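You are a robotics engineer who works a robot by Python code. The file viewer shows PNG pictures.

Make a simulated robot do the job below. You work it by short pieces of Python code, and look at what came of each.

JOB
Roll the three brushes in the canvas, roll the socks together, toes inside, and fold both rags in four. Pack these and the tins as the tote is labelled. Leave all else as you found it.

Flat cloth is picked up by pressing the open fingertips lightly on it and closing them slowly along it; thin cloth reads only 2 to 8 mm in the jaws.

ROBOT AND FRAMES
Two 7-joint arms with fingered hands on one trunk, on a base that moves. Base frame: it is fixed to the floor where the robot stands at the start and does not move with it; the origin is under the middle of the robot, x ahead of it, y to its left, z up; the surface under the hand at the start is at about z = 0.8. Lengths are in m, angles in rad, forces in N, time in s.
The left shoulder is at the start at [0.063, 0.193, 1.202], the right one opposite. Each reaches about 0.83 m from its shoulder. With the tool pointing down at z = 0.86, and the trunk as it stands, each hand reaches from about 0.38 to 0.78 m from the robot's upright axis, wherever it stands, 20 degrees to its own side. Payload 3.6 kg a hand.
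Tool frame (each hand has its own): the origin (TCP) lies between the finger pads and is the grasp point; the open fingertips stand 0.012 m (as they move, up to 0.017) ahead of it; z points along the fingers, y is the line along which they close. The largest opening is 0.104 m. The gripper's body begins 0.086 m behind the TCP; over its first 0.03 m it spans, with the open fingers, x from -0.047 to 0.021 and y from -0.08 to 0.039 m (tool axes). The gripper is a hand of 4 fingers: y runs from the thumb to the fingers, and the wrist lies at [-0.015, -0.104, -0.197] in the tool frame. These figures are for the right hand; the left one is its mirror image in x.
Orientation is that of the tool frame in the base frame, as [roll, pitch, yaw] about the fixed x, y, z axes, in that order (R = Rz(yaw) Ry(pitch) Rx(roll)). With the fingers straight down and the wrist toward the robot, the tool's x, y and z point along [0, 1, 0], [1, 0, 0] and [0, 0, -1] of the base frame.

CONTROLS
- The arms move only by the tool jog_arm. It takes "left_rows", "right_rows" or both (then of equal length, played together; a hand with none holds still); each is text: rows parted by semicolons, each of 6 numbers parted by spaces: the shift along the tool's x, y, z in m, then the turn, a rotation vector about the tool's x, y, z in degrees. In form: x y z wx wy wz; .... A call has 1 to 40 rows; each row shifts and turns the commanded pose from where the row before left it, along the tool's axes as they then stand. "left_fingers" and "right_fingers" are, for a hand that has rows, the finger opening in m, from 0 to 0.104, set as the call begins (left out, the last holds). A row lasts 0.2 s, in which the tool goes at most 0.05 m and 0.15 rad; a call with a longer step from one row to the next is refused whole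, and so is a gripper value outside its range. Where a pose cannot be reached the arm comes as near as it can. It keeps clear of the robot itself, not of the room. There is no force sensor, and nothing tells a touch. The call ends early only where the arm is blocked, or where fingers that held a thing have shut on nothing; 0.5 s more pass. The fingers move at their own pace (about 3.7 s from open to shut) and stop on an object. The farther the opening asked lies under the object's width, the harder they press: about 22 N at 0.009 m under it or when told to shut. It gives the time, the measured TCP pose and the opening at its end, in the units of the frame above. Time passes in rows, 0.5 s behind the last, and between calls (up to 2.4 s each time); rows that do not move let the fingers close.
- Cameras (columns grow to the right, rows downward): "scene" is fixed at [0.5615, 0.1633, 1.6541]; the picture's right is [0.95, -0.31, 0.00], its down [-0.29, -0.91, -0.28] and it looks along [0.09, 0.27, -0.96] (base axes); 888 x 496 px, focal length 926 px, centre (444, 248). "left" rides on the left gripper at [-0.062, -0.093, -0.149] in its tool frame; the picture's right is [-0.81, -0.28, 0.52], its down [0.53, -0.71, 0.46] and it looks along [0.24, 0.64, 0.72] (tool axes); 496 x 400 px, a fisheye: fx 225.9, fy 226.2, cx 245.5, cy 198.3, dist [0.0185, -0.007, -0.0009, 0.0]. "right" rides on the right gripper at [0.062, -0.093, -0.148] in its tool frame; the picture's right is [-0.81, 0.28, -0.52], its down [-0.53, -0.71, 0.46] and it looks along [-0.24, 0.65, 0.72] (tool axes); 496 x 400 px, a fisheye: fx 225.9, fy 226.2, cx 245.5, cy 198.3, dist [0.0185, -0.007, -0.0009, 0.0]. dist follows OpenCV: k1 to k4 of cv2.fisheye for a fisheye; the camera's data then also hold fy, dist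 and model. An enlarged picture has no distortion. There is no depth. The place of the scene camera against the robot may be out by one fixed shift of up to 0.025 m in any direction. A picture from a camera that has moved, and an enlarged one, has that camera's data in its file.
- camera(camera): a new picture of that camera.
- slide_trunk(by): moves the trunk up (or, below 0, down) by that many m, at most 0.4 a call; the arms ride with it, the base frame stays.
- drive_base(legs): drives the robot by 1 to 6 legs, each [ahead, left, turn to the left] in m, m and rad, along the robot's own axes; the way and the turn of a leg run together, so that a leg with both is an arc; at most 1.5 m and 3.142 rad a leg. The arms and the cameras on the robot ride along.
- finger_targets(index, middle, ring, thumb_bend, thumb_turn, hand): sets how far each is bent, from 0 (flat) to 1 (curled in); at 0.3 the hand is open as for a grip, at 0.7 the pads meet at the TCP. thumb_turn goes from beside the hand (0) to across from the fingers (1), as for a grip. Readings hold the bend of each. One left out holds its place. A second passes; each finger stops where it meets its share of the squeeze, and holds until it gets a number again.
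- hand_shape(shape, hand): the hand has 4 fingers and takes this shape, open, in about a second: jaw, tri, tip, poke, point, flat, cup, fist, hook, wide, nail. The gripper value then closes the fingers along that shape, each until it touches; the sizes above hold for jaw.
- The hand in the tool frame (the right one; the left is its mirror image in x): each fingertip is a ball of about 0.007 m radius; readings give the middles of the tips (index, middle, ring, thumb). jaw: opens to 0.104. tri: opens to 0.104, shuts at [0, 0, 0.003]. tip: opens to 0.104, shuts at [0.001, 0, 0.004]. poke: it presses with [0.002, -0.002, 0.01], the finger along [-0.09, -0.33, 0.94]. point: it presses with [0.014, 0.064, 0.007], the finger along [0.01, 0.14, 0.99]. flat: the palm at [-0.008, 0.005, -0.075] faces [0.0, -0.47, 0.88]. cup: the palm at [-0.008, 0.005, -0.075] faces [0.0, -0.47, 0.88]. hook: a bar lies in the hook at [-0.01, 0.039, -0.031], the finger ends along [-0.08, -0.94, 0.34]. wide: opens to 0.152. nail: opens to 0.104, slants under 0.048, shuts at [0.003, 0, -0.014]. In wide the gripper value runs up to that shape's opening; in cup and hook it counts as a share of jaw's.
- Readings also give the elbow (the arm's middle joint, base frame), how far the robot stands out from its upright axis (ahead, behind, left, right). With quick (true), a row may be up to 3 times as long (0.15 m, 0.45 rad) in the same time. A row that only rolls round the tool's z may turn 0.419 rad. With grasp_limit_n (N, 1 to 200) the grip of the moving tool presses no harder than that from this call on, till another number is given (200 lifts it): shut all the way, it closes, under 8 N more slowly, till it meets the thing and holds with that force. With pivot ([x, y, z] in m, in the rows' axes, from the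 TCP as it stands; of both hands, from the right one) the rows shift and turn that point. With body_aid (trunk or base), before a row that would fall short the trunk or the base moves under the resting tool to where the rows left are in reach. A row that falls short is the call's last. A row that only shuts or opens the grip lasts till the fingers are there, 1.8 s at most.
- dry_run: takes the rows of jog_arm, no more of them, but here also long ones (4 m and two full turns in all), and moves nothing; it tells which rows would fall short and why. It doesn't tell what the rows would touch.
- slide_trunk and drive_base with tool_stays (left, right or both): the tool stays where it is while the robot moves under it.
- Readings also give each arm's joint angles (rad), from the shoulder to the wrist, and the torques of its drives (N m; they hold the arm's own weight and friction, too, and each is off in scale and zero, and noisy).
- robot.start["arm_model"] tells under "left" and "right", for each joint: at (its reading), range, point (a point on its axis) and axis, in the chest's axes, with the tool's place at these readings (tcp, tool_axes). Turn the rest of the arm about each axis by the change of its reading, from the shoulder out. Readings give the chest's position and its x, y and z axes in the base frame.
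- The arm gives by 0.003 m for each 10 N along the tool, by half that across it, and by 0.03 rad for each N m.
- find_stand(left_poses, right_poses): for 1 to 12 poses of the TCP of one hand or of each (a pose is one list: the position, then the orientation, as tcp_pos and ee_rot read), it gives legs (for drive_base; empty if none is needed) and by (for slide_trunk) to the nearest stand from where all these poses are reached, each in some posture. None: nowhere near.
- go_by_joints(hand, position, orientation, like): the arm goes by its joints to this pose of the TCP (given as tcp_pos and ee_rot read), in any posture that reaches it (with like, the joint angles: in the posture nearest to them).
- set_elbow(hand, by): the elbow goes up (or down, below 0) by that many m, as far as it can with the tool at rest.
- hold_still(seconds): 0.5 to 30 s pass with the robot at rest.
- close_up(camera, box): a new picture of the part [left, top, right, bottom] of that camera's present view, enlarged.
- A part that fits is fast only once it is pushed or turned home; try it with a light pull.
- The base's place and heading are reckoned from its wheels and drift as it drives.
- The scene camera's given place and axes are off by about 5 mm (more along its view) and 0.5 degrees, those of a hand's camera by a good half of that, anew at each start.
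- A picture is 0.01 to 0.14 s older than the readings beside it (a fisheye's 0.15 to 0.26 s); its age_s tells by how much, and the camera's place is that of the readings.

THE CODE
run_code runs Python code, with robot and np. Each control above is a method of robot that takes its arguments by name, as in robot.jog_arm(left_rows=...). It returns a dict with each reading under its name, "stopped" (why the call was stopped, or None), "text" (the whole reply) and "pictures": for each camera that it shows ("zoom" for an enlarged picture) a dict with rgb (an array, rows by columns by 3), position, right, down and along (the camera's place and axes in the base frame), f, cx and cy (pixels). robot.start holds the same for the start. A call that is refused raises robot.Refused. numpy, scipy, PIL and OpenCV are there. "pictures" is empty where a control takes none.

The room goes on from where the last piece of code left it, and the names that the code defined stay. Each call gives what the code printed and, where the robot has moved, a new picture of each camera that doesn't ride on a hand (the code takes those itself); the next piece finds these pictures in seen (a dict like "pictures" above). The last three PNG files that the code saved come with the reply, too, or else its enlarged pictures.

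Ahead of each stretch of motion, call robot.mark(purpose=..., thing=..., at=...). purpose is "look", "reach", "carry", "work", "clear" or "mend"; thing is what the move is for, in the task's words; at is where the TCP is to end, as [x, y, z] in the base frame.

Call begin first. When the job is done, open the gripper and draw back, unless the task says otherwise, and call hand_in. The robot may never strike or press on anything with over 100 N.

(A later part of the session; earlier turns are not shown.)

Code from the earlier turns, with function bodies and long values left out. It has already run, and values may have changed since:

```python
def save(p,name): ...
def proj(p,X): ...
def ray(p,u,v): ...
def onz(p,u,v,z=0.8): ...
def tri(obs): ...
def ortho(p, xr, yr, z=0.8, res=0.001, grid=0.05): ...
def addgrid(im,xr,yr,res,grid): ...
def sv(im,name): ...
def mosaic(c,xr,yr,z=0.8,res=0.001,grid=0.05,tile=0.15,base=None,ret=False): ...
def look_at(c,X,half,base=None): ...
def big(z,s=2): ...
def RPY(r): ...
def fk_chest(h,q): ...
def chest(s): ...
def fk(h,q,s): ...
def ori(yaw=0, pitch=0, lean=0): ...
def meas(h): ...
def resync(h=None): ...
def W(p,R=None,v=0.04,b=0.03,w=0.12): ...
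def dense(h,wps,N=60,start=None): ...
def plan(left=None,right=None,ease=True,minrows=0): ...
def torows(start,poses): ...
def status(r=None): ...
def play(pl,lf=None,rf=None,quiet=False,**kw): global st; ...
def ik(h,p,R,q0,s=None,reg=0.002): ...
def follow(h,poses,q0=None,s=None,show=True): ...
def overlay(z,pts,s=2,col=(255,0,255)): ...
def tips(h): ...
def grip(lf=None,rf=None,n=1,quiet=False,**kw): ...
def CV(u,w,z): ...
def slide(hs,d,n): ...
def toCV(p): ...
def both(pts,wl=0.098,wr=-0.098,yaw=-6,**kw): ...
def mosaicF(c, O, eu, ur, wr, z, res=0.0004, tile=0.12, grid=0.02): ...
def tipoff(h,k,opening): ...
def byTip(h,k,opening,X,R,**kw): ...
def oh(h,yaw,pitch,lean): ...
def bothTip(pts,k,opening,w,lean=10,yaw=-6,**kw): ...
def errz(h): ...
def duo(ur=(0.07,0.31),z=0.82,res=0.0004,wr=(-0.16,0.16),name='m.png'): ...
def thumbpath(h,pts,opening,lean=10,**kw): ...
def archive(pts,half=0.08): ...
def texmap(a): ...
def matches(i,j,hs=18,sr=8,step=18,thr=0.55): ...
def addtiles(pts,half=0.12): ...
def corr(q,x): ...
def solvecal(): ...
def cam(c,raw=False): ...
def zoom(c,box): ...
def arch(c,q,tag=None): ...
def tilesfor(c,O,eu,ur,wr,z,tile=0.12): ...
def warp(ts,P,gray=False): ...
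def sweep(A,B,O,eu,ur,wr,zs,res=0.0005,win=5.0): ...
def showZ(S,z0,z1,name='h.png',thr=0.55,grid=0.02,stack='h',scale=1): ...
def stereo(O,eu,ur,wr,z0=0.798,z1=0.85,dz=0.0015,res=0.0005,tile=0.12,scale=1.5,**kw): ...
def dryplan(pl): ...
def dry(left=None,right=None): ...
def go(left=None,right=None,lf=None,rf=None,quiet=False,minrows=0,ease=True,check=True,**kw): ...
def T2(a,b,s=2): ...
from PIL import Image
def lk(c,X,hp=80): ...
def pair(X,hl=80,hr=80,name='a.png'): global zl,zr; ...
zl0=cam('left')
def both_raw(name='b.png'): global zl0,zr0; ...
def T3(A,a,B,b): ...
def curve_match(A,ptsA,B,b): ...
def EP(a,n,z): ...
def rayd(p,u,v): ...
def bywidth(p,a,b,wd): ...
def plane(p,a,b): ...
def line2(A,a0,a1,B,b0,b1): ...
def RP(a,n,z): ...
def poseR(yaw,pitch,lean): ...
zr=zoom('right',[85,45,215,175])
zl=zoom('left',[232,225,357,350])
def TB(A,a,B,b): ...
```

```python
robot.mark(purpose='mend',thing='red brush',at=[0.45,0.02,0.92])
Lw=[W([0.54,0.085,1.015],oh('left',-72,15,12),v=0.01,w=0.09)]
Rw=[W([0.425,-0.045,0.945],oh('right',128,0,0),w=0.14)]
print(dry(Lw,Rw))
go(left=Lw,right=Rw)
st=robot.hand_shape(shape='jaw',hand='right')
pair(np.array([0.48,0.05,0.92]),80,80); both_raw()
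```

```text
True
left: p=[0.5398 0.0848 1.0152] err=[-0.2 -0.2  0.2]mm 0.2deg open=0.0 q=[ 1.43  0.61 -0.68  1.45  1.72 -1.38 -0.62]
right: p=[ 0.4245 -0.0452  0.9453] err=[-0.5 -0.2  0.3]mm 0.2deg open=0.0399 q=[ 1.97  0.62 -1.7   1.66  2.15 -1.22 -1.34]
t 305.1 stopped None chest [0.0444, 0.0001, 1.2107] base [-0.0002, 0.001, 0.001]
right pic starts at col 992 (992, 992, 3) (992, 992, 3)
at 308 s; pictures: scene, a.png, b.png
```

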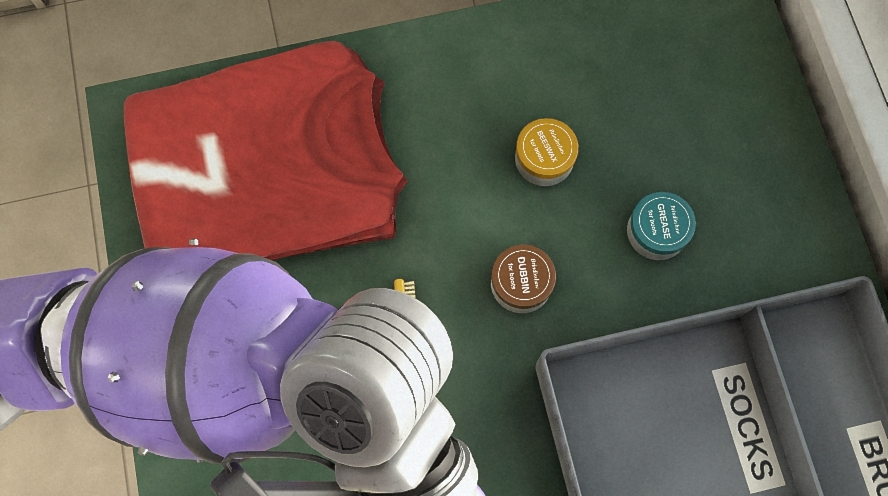

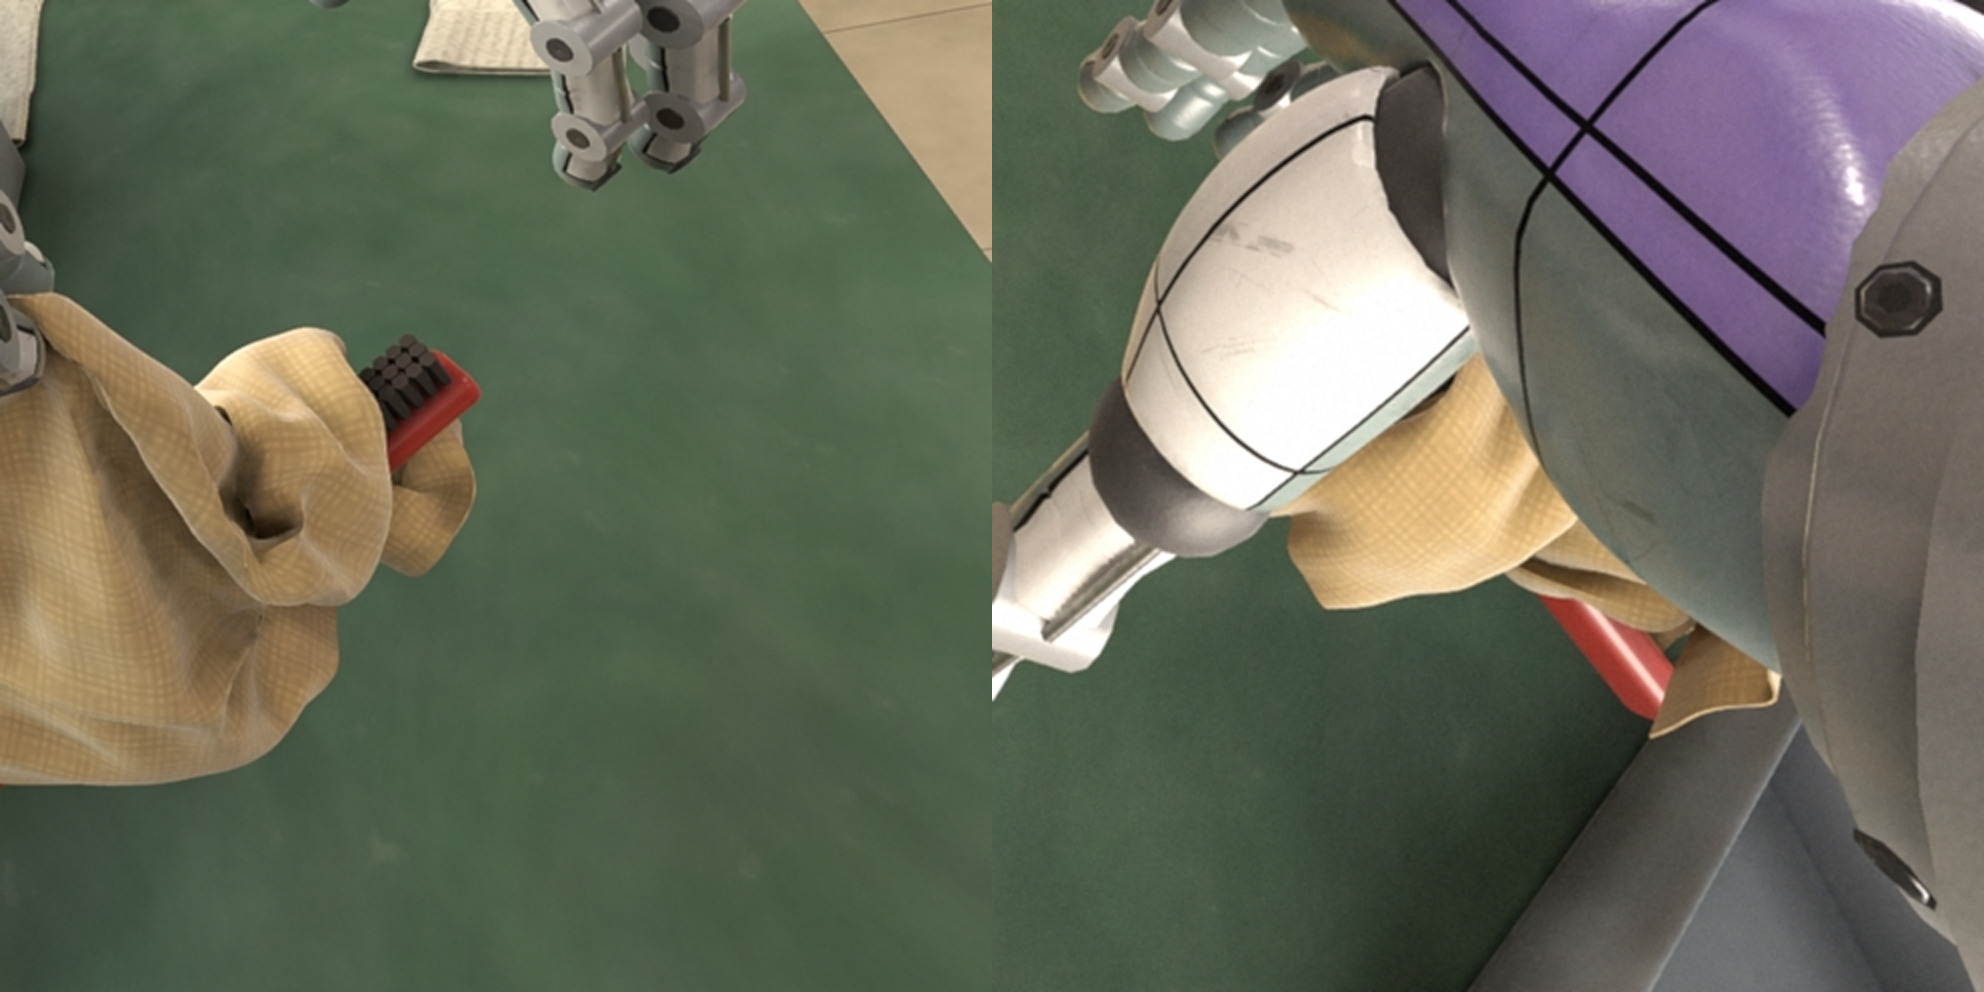

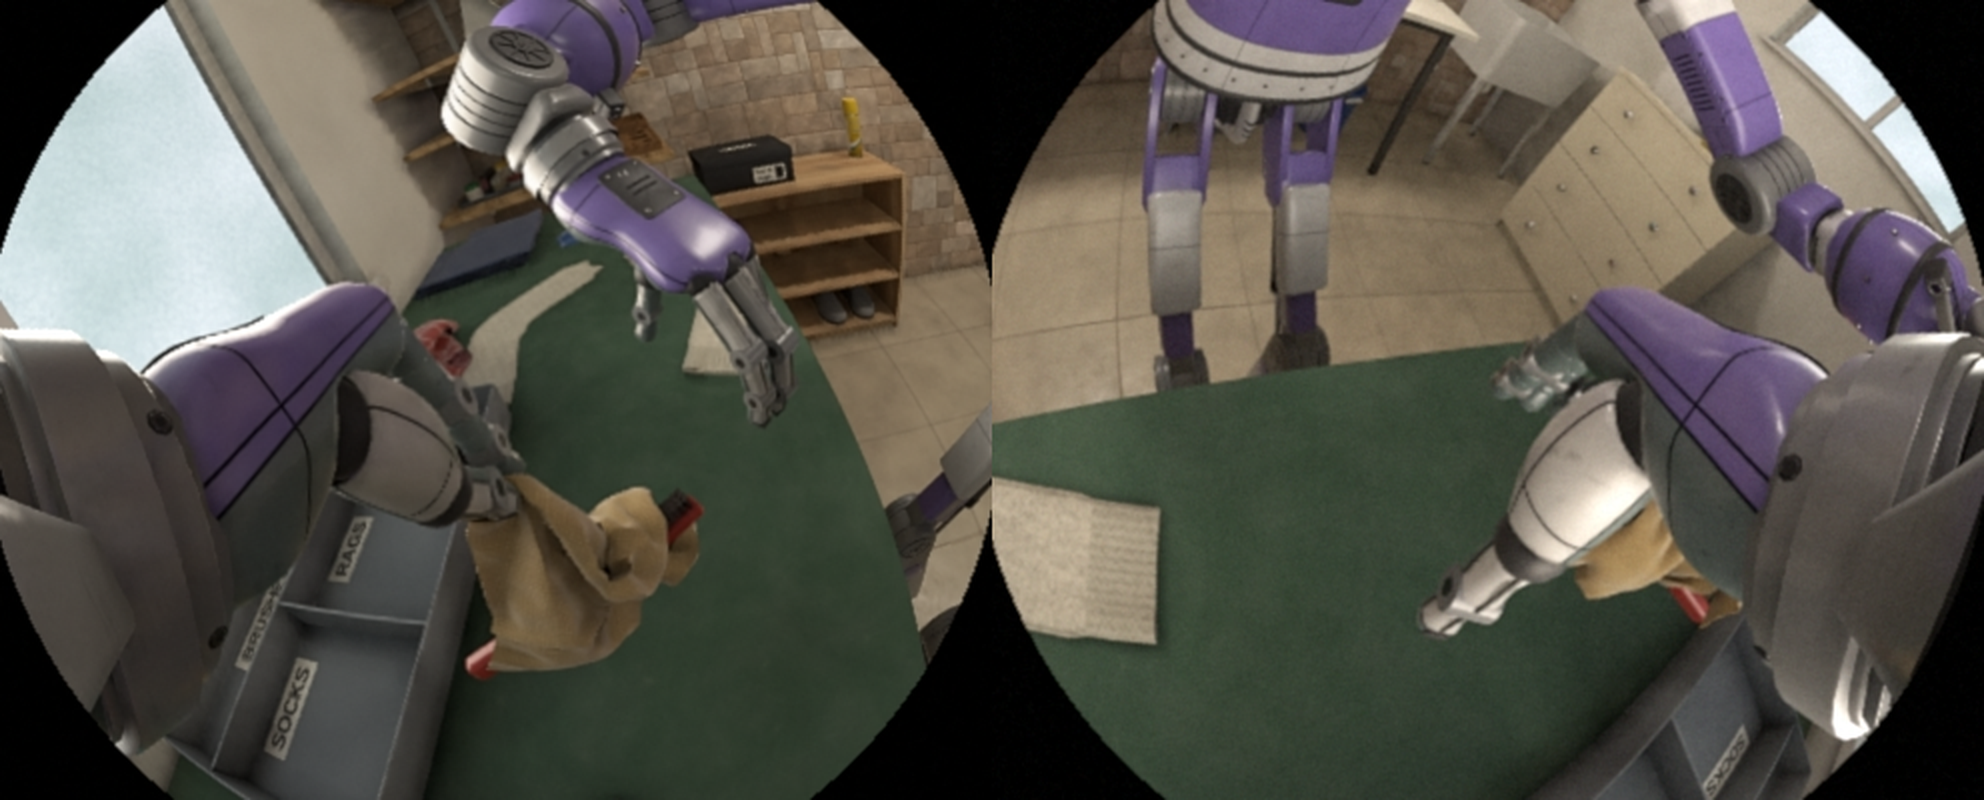

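```python
zl2=lk('left',np.array([0.48,0.05,0.92]),80); sv(big(zl2),'a.png')
for nm,p_,zz in [('tip near top',(466,378),0.9232),('tip far top',(438,351),0.920),('bristle near',(424,359),0.9306),('near edge',(389,443),0.919),('hood',(318,330),0.931)]:
    print(nm,np.round(onz(zl,p_[0]/2,p_[1]/2,zz),4))
print('end',onz(zl0,478/2,668/2,0.89))
```

```text
tip near top [0.4568 0.0517 0.9232]
tip far top [0.4609 0.0408 0.92  ]
bristle near [0.4649 0.0498 0.9306]
near edge [0.4774 0.0637 0.919 ]
hood [0.4877 0.0369 0.931 ]
end [0.59962833 0.1240443  0.89      ]
at 310 s; pictures: a.png
```

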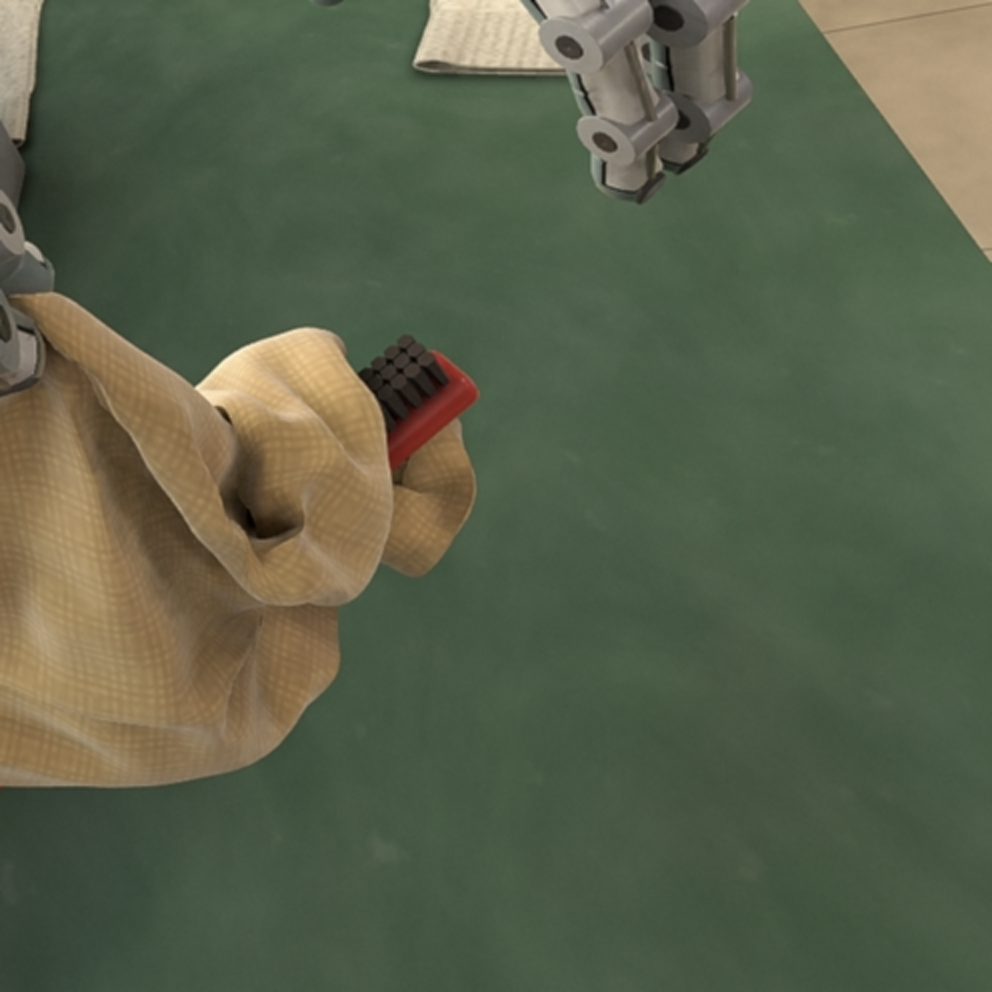

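```python
st=robot.hand_shape(shape='tri',hand='right')
a_=np.array([0.876,0.482,0]); Tp=np.array([0.458,0.046,0.919])
Rr=oh('right',119,0,-3)
Gr=Tp+0.0125*a_+[0,0,-0.001]
Rw=[W(Tp-0.035*a_+[0,0,0.01],Rr,v=0.012,b=0.012),W(Gr,Rr,v=0.008)]
grip(rf=0.04,n=1,quiet=True)
go(right=Rw,rf=0.04)
pair(Gr,55,55)
```

```text
left: p=[0.5399 0.0846 1.0154] err=[-0.1 -0.4  0.4]mm 0.1deg open=0.0 q=[ 1.42  0.61 -0.69  1.45  1.72 -1.38 -0.62]
right: p=[0.4679 0.0524 0.9182] err=[-1.1  0.4  0.2]mm 0.3deg open=0.0397 q=[ 1.91  0.35 -1.7   1.41  2.1  -1.06 -1.23]
t 318.7 stopped None chest [0.0443, -0.0, 1.211] base [-0.0002, 0.001, 0.001]
right pic starts at col 992 (992, 992, 3) (992, 992, 3)
at 319 s; pictures: scene, a.png
```

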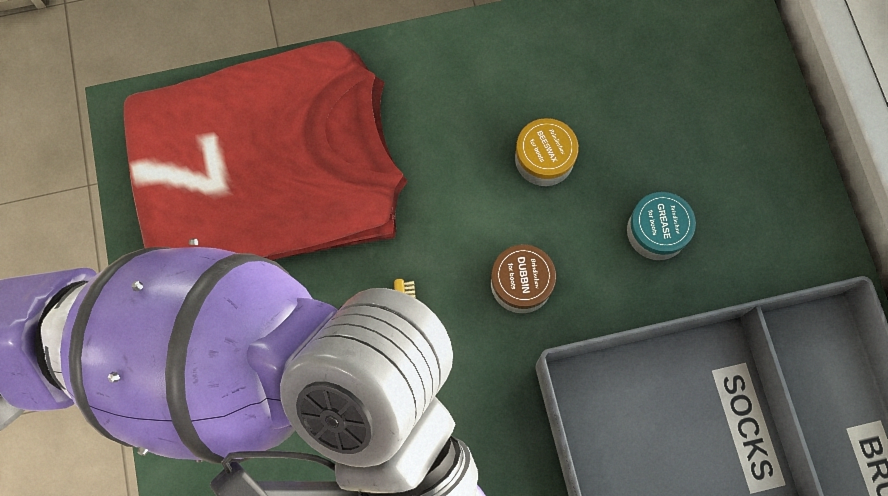

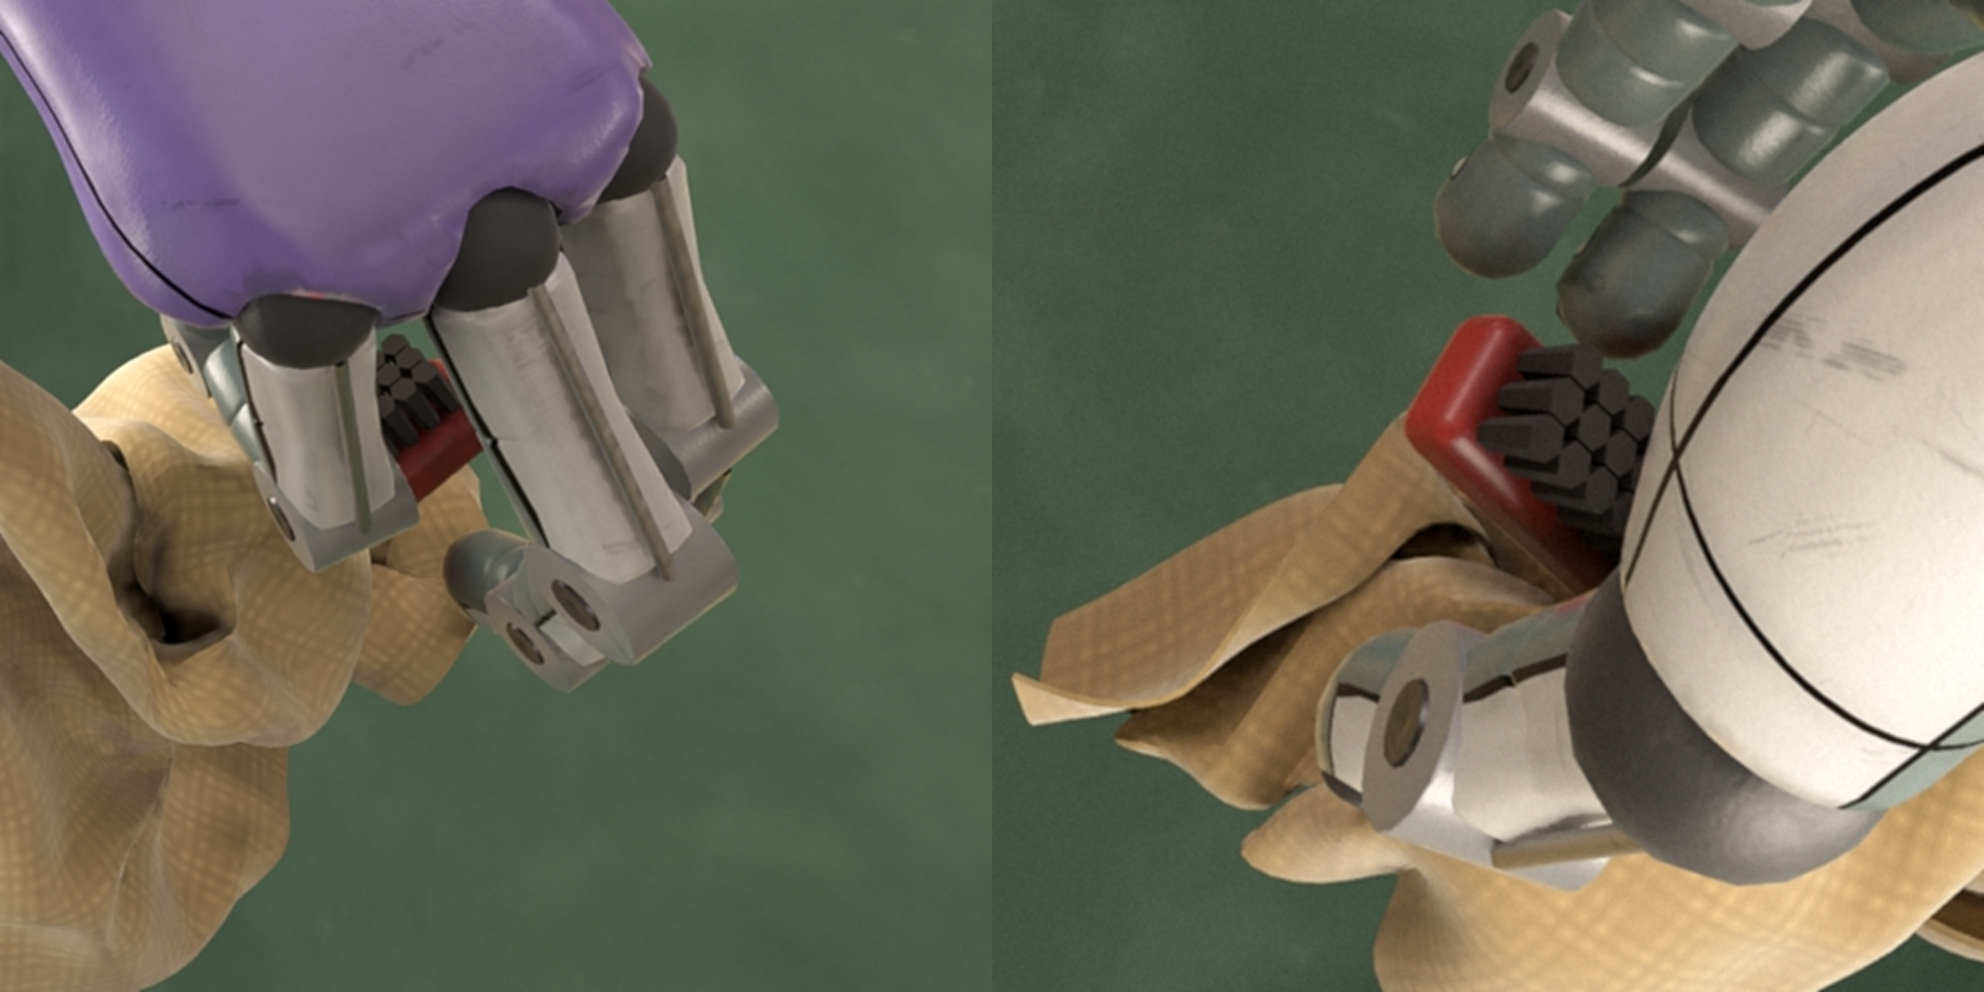

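```python
pm,Rm=meas('right')[:2]
for a,b in [((396,341),(545,432)),((415,360),(585,360)),((437,363),(460,436))]:
    X,e=TB(zl,a,zr,b); print(X,e,np.round(Rm.T@(X-pm),4))
print(st['right_fingertips'])
```

```text
[0.4672 0.0468 0.9333] [0.0006 0.0006] [ 0.0026 -0.0045 -0.0153]
[0.4646 0.0531 0.9363] [0.0013 0.0013] [ 0.0016  0.0023 -0.0182]
[0.4628 0.0455 0.9241] [0.0003 0.0003] [ 0.0075 -0.0035 -0.0063]
[[0.0078, 0.0261, 0.0045], [-0.0086, 0.0273, 0.0035], [-0.0248, -0.0071, -0.0559], [0.0005, -0.0283, 0.0028]]
at 319 s; pictures: none, as the robot has not moved
```

```python
Gr2=Gr+0.0065*a_+[0,0,0.005]+0.003*Rr[:,1]
go(right=[W(Gr2,Rr,v=0.004)],rf=0.03,quiet=True)
try: grip(rf=0.0,n=2,grasp_limit_n=18)
except RuntimeError: pass
pair(Gr2,55,55)
```

```text
left: p=[0.5399 0.0846 1.0153] err=[-0.1 -0.4  0.3]mm 0.1deg open=0.0 q=[ 1.42  0.61 -0.69  1.45  1.72 -1.38 -0.62]
right: p=[0.4723 0.0576 0.923 ] err=[-0.9 -0.2  0. ]mm 0.2deg open=0.0063 q=[ 1.91  0.33 -1.69  1.39  2.1  -1.07 -1.23]
t 321.7 stopped None chest [0.0444, -0.0, 1.211] base [-0.0002, 0.001, 0.001]
right pic starts at col 992 (992, 992, 3) (992, 992, 3)
at 322 s; pictures: scene, a.png
```

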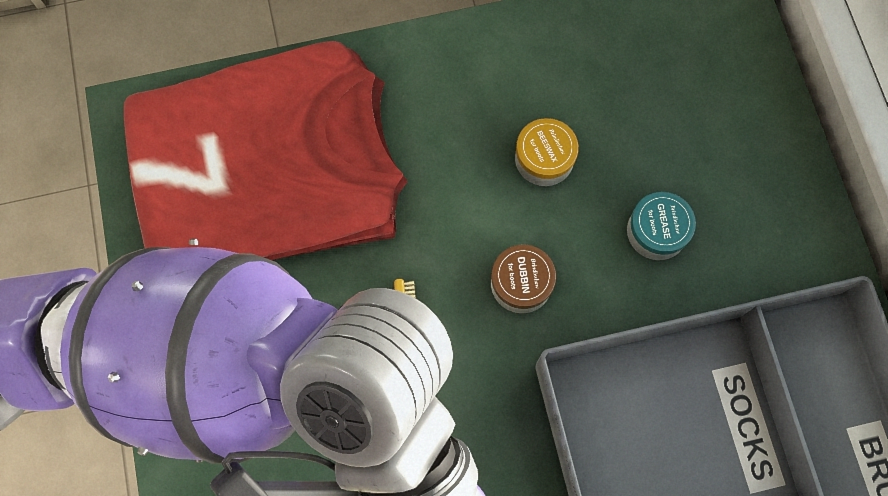

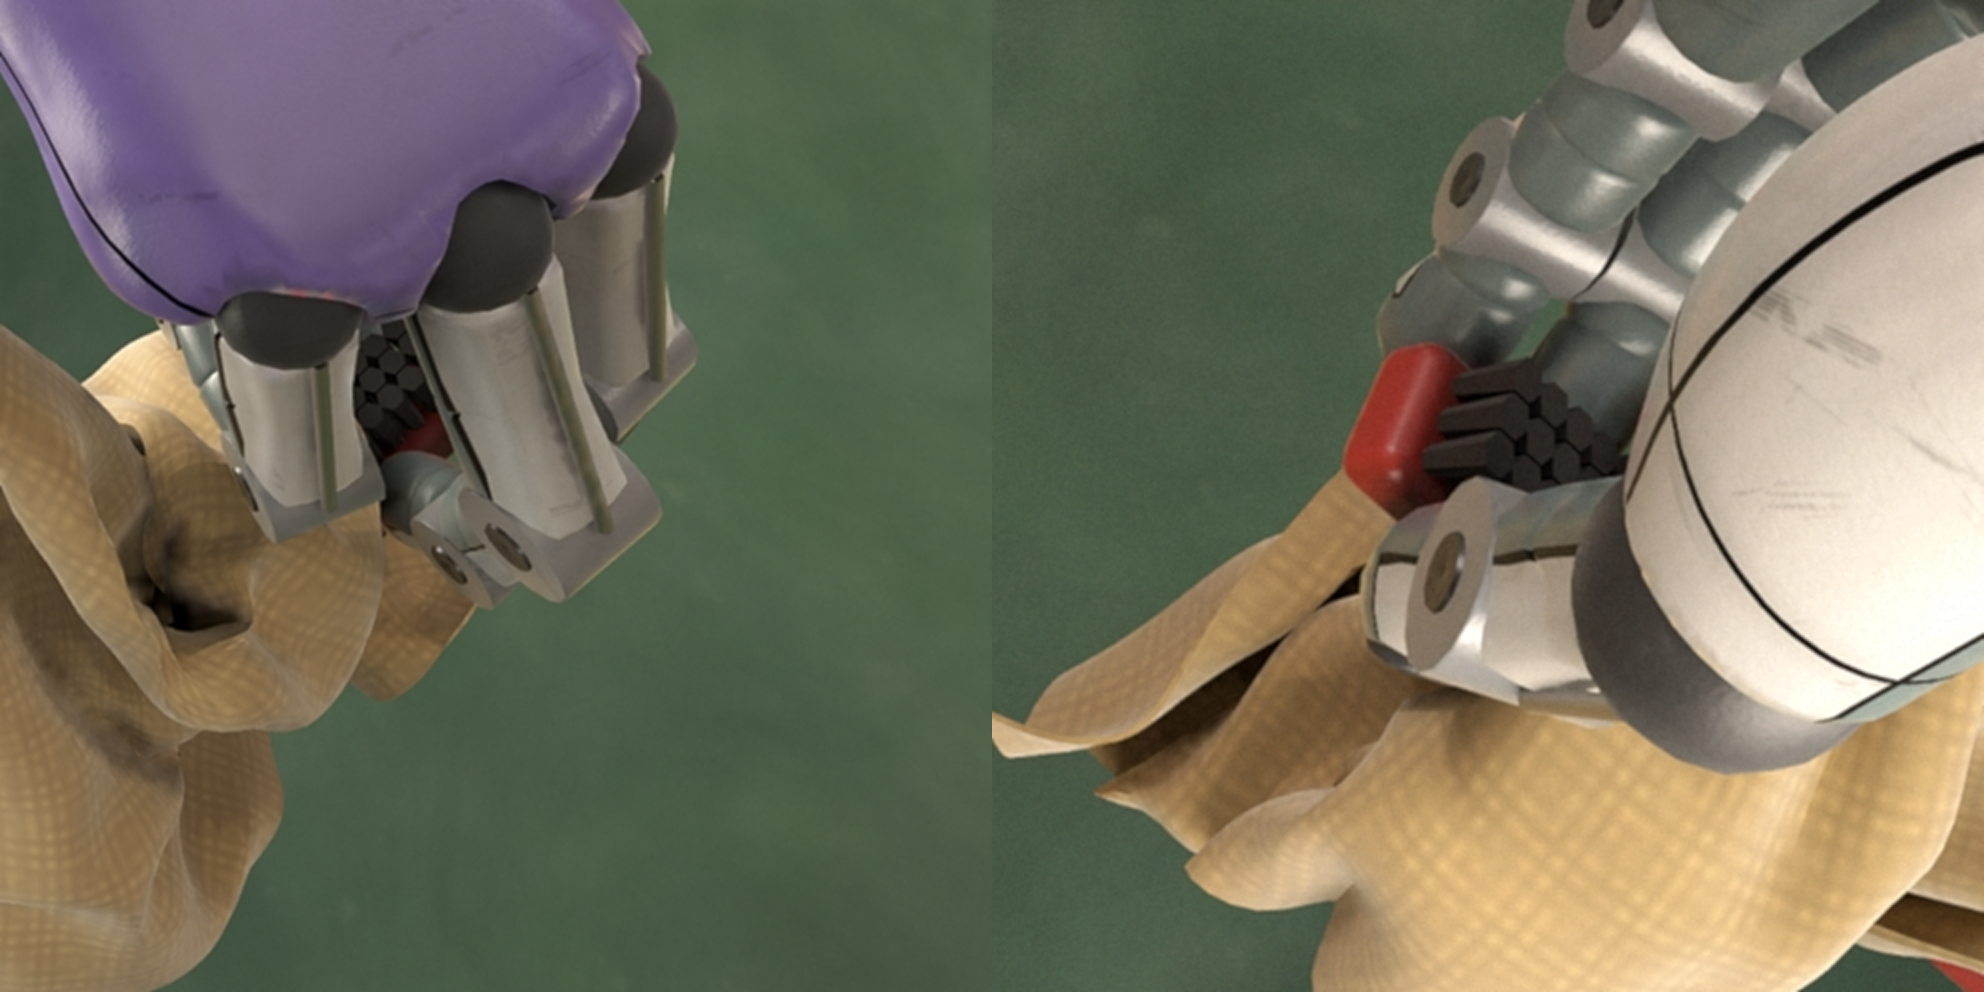

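```python
tqR=np.array(st['right_joint torques']); tqL=np.array(st['left_joint torques'])
G1=Gr2-0.05*a_+[0,0,0.02]
def LP(a,dz,G): return G+a*a_+[0,0,dz]
Lw=[W(LP(0.135,0.075,G1),oh('left',-66,10,20),v=0.012),W(LP(0.195,0.0,G1),oh('left',-61,5,28),v=0.012)]
Rw=[W(G1,Rr,v=0.008)]
try: go(left=Lw,right=Rw)
except RuntimeError: pass
print(np.round(np.array(st['right_joint torques'])-tqR,2))
pair(LP(0.08,-0.02,G1),90,80); both_raw()
```

```text
left: p=[0.5989 0.1272 0.942 ] err=[-1.3 -0.5 -1. ]mm 0.2deg open=0.0 q=[ 1.61  0.37 -0.76  0.64  1.69 -1.54 -0.82]
right: p=[0.4298 0.034  0.9442] err=[0.4 0.3 1.2]mm 0.4deg open=0.0055 q=[ 1.97  0.47 -1.72  1.66  2.07 -1.01 -1.11]
t 325.1 stopped None chest [0.0443, 0.0001, 1.2111] base [-0.0002, 0.001, 0.001]
[-2.33  0.58 -0.61  0.77  0.42 -0.84  0.15]
right pic starts at col 992 (992, 992, 3) (992, 992, 3)
at 327 s; pictures: scene, a.png, b.png
```

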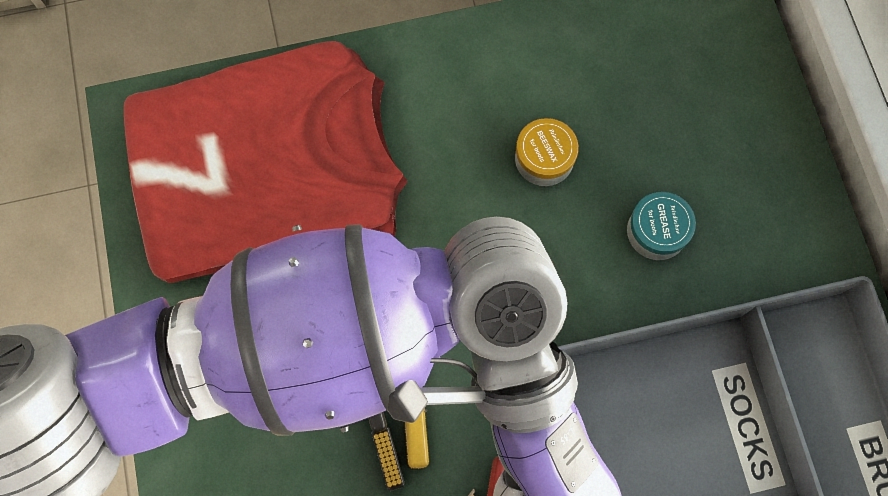

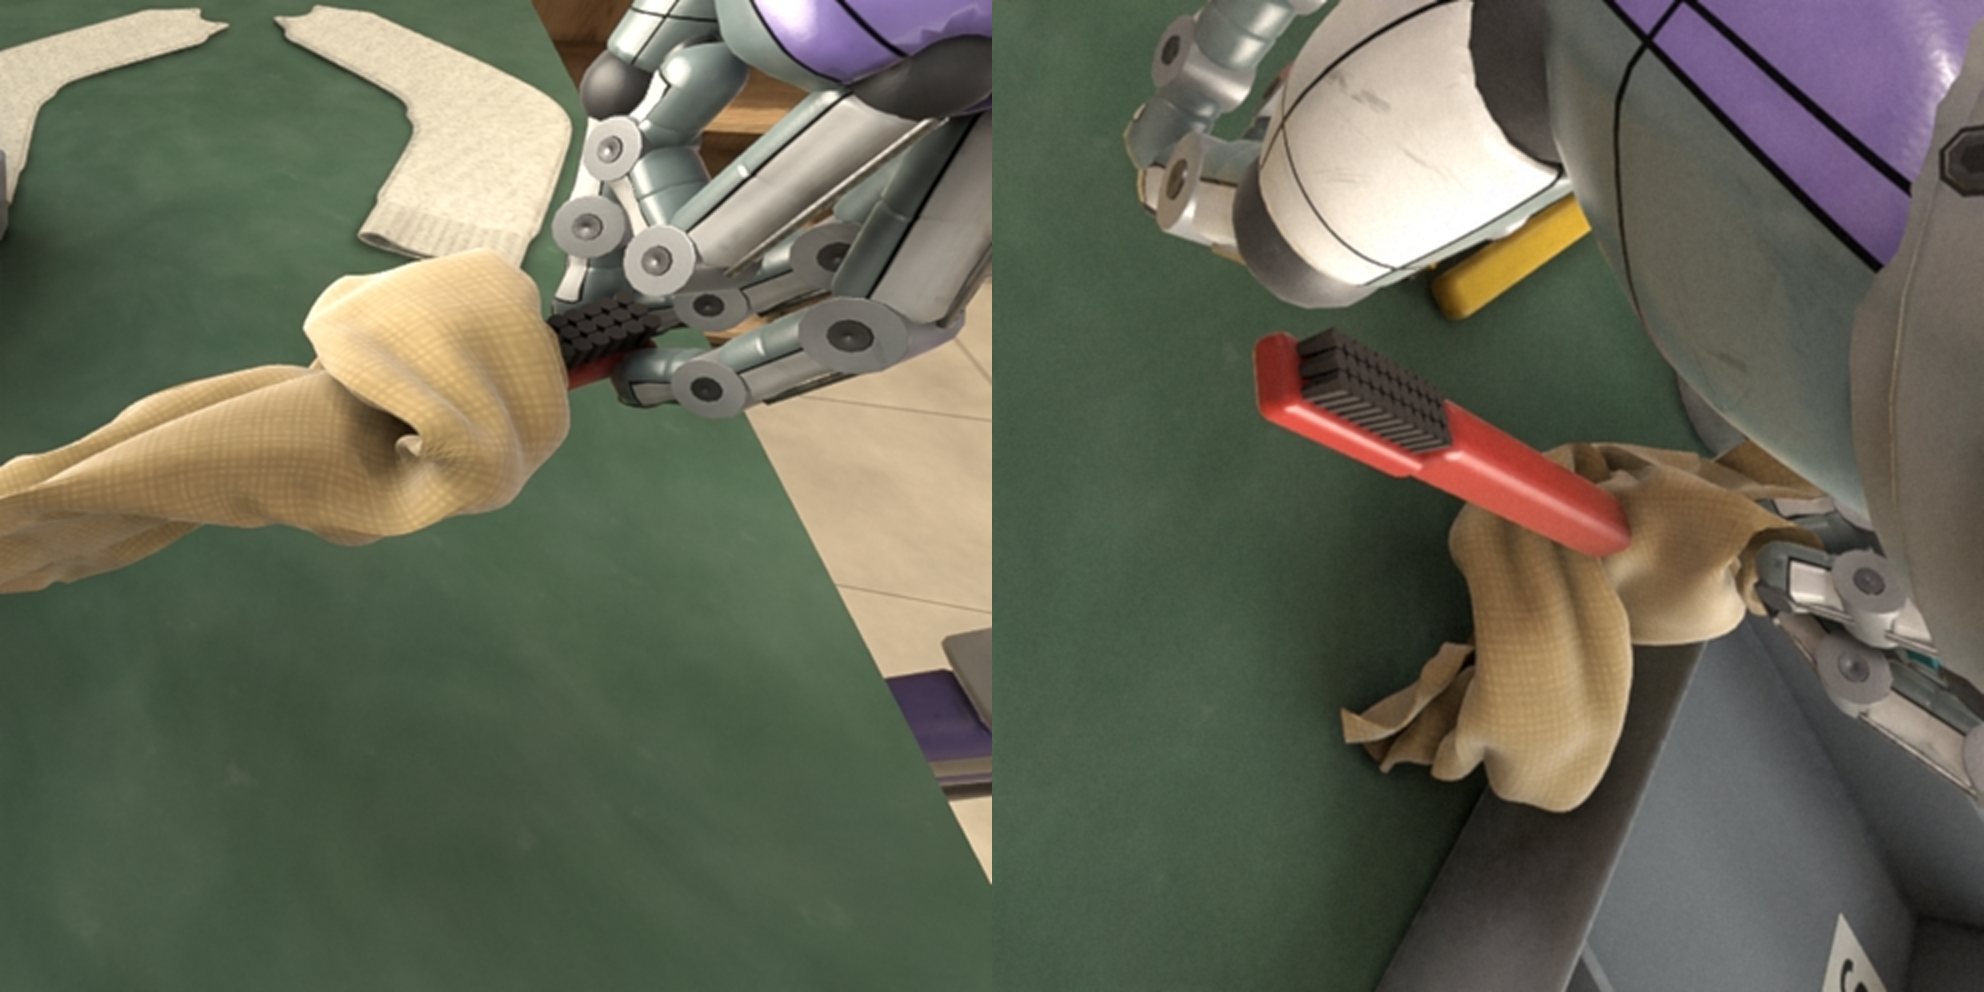

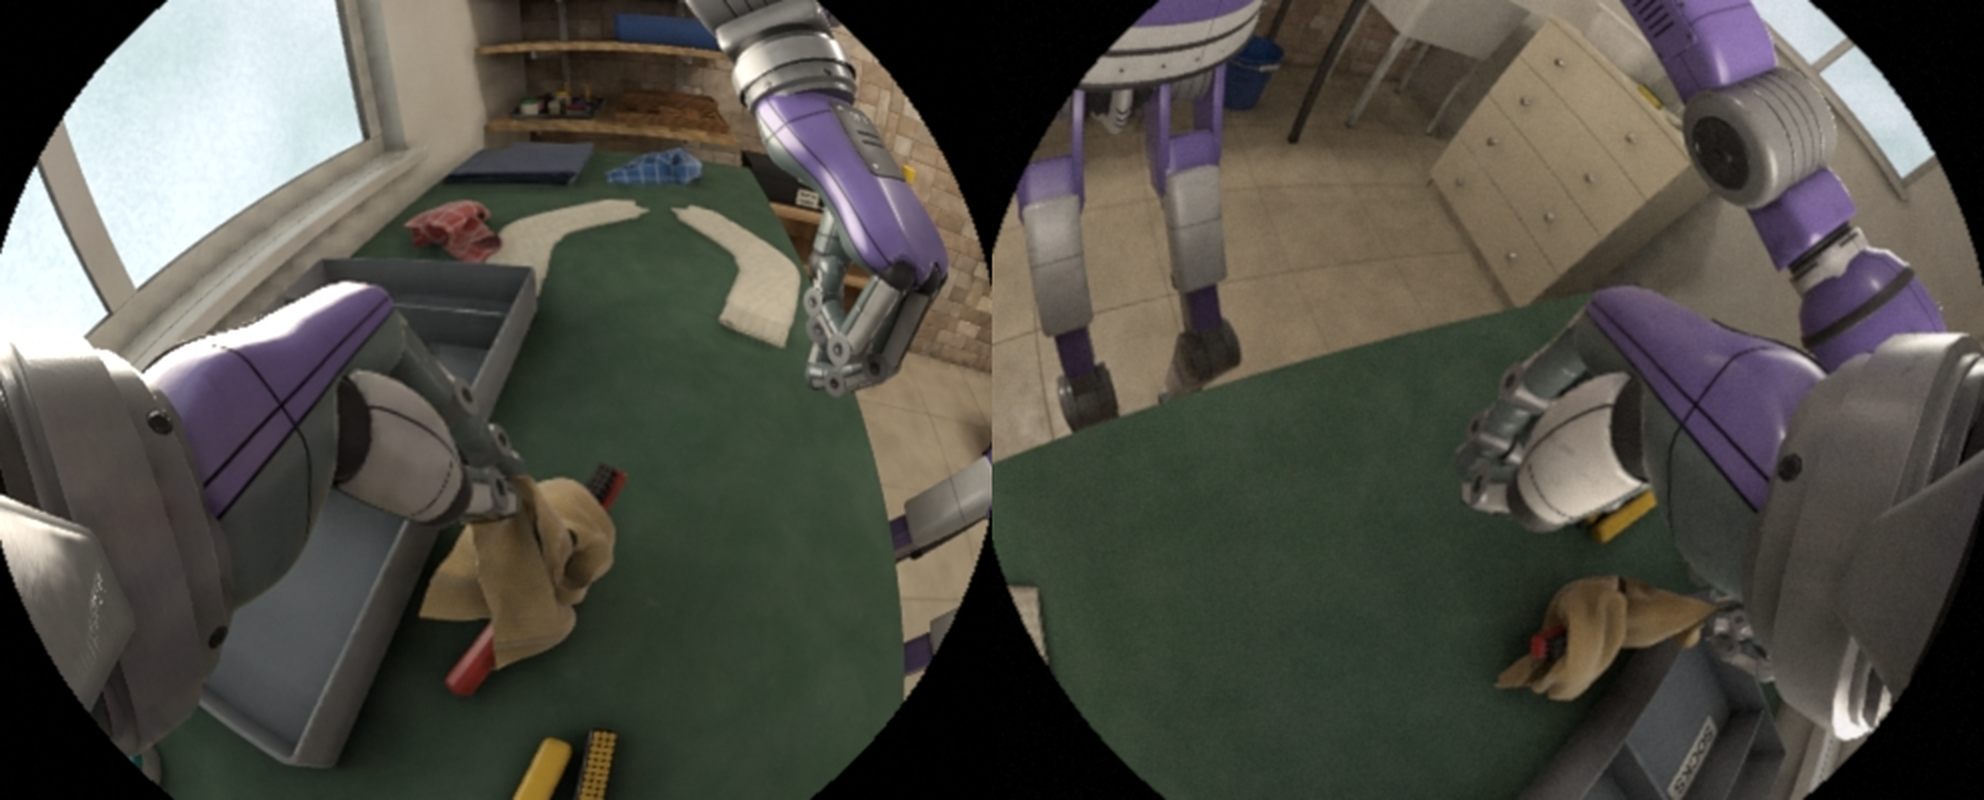

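```python
zr=zoom('right',[245,262,375,380]); zl=zoom('left',[200,222,335,357])
Image.fromarray(np.hstack([np.array(big(zl).resize((992,992))) if hasattr(big(zl),'resize') and not isinstance(big(zl),np.ndarray) else np.array(big(zl)),np.array(Image.fromarray(np.array(big(zr)).astype(np.uint8)).resize((1093,992)))]).astype(np.uint8)).save('a.png')
both_raw()
```

```text
at 328 s; pictures: b.png
```

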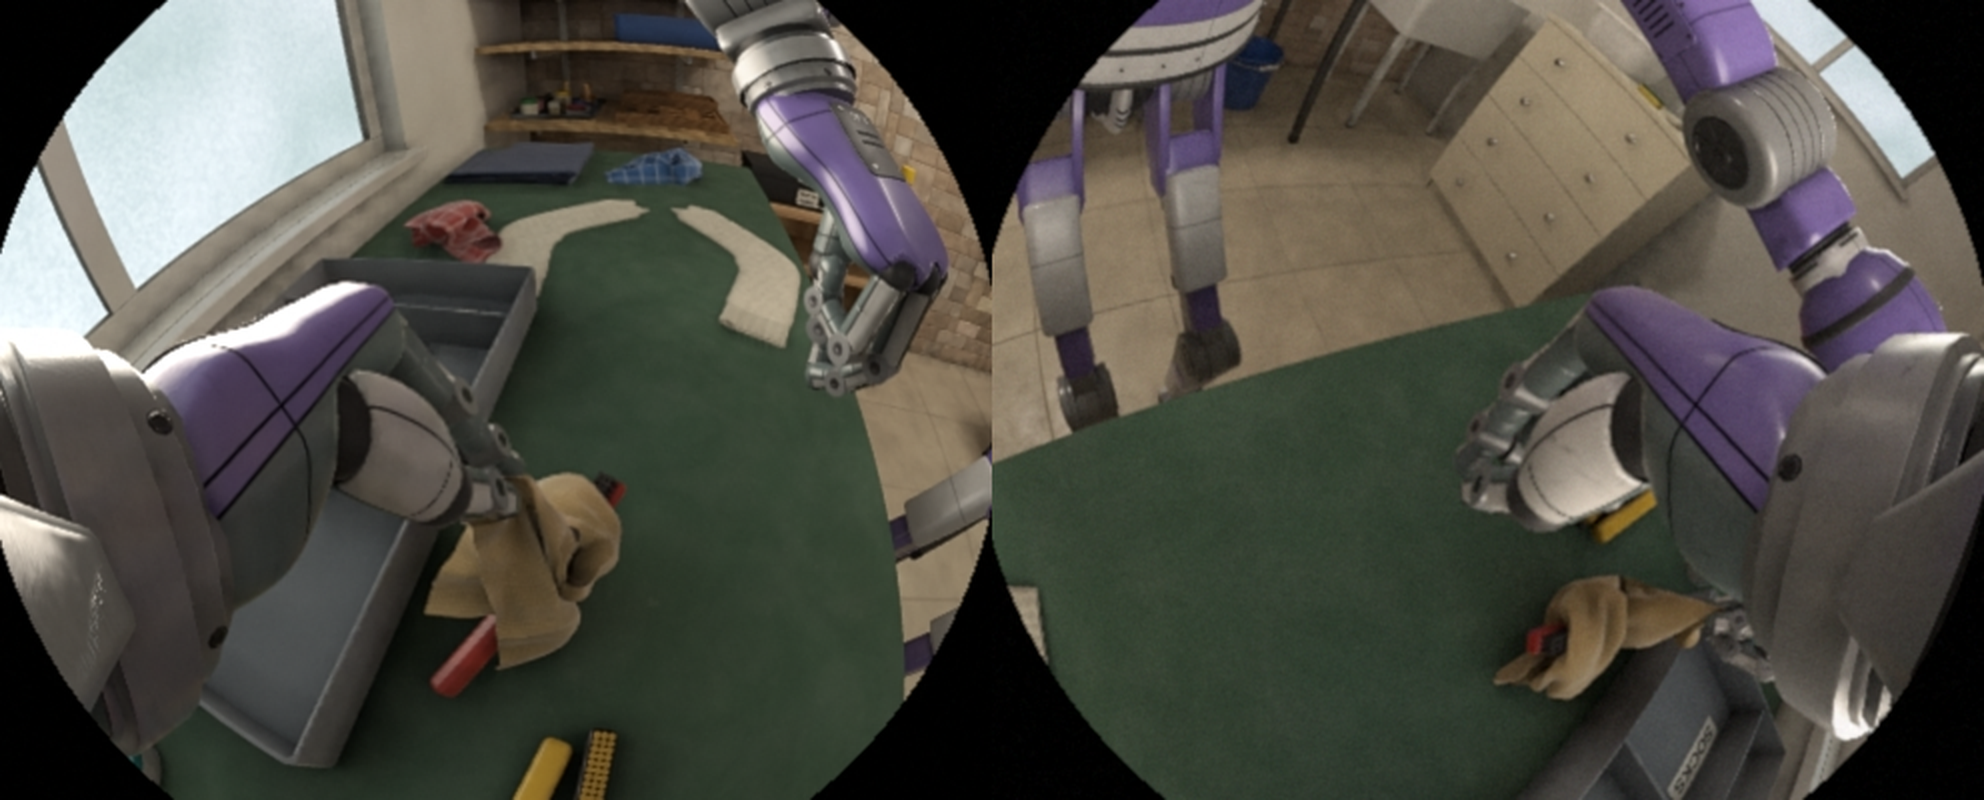

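```python
sv(big(zl),'a.png'); sv(big(zr),'c.png')
```

```text
at 328 s; pictures: a.png, c.png
```

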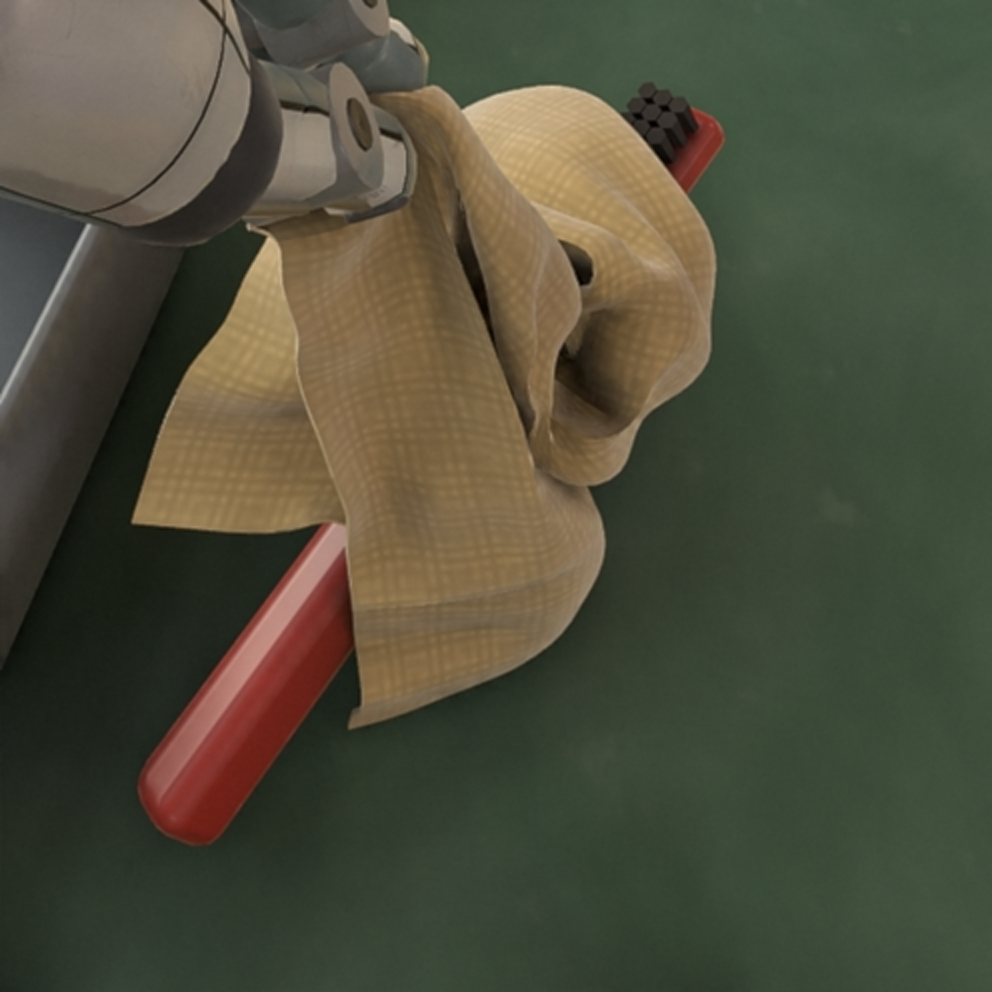

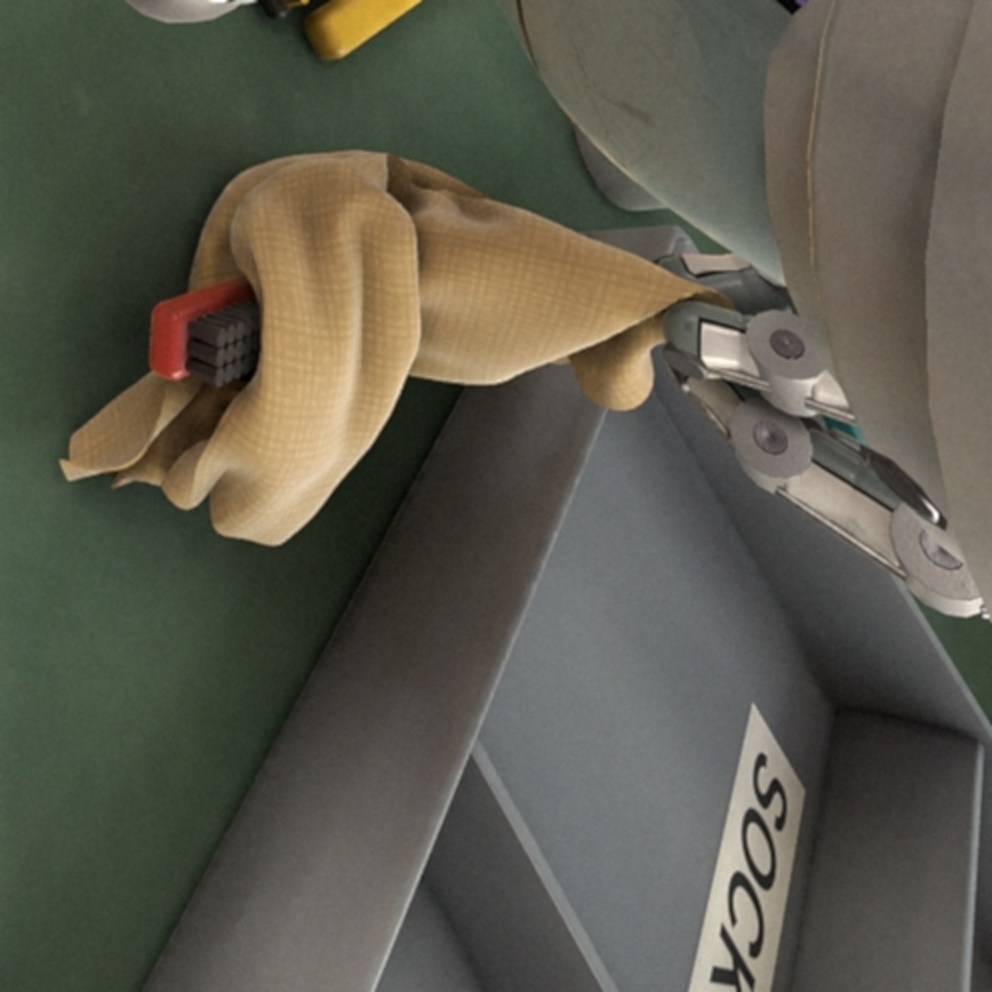

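```python
robot.mark(purpose='mend',thing='canvas',at=[0.50,0.02,0.86])
Lw=[W([0.56,0.13,0.985],oh('left',-50,8,20),v=0.012),W([0.51,0.12,1.005],oh('left',-25,12,12),v=0.012,w=0.08)]
Rw=[W([0.42,-0.04,0.93],oh('right',70,5,10),w=0.14),W([0.47,-0.09,0.88],oh('right',0,10,35),w=0.14)]
try: go(left=Lw,right=Rw,rf=0.04)
except RuntimeError: pass
st=robot.hold_still(seconds=1.5)
both_raw()
```

```text
left: p=[0.5103 0.1196 1.0052] err=[ 0.3 -0.4  0.2]mm 0.1deg open=0.0 q=[ 1.22  0.93 -0.72  2.11  1.03 -1.09  0.56]
right: p=[ 0.4697 -0.0901  0.8809] err=[-0.3 -0.1  0.9]mm 0.1deg open=0.0397 q=[ 1.17  1.06 -1.29  2.15  0.21 -0.62  1.7 ]
t 332.0 stopped None chest [0.0445, -0.0, 1.2107] base [-0.0002, 0.001, 0.001]
at 334 s; pictures: scene, b.png
```

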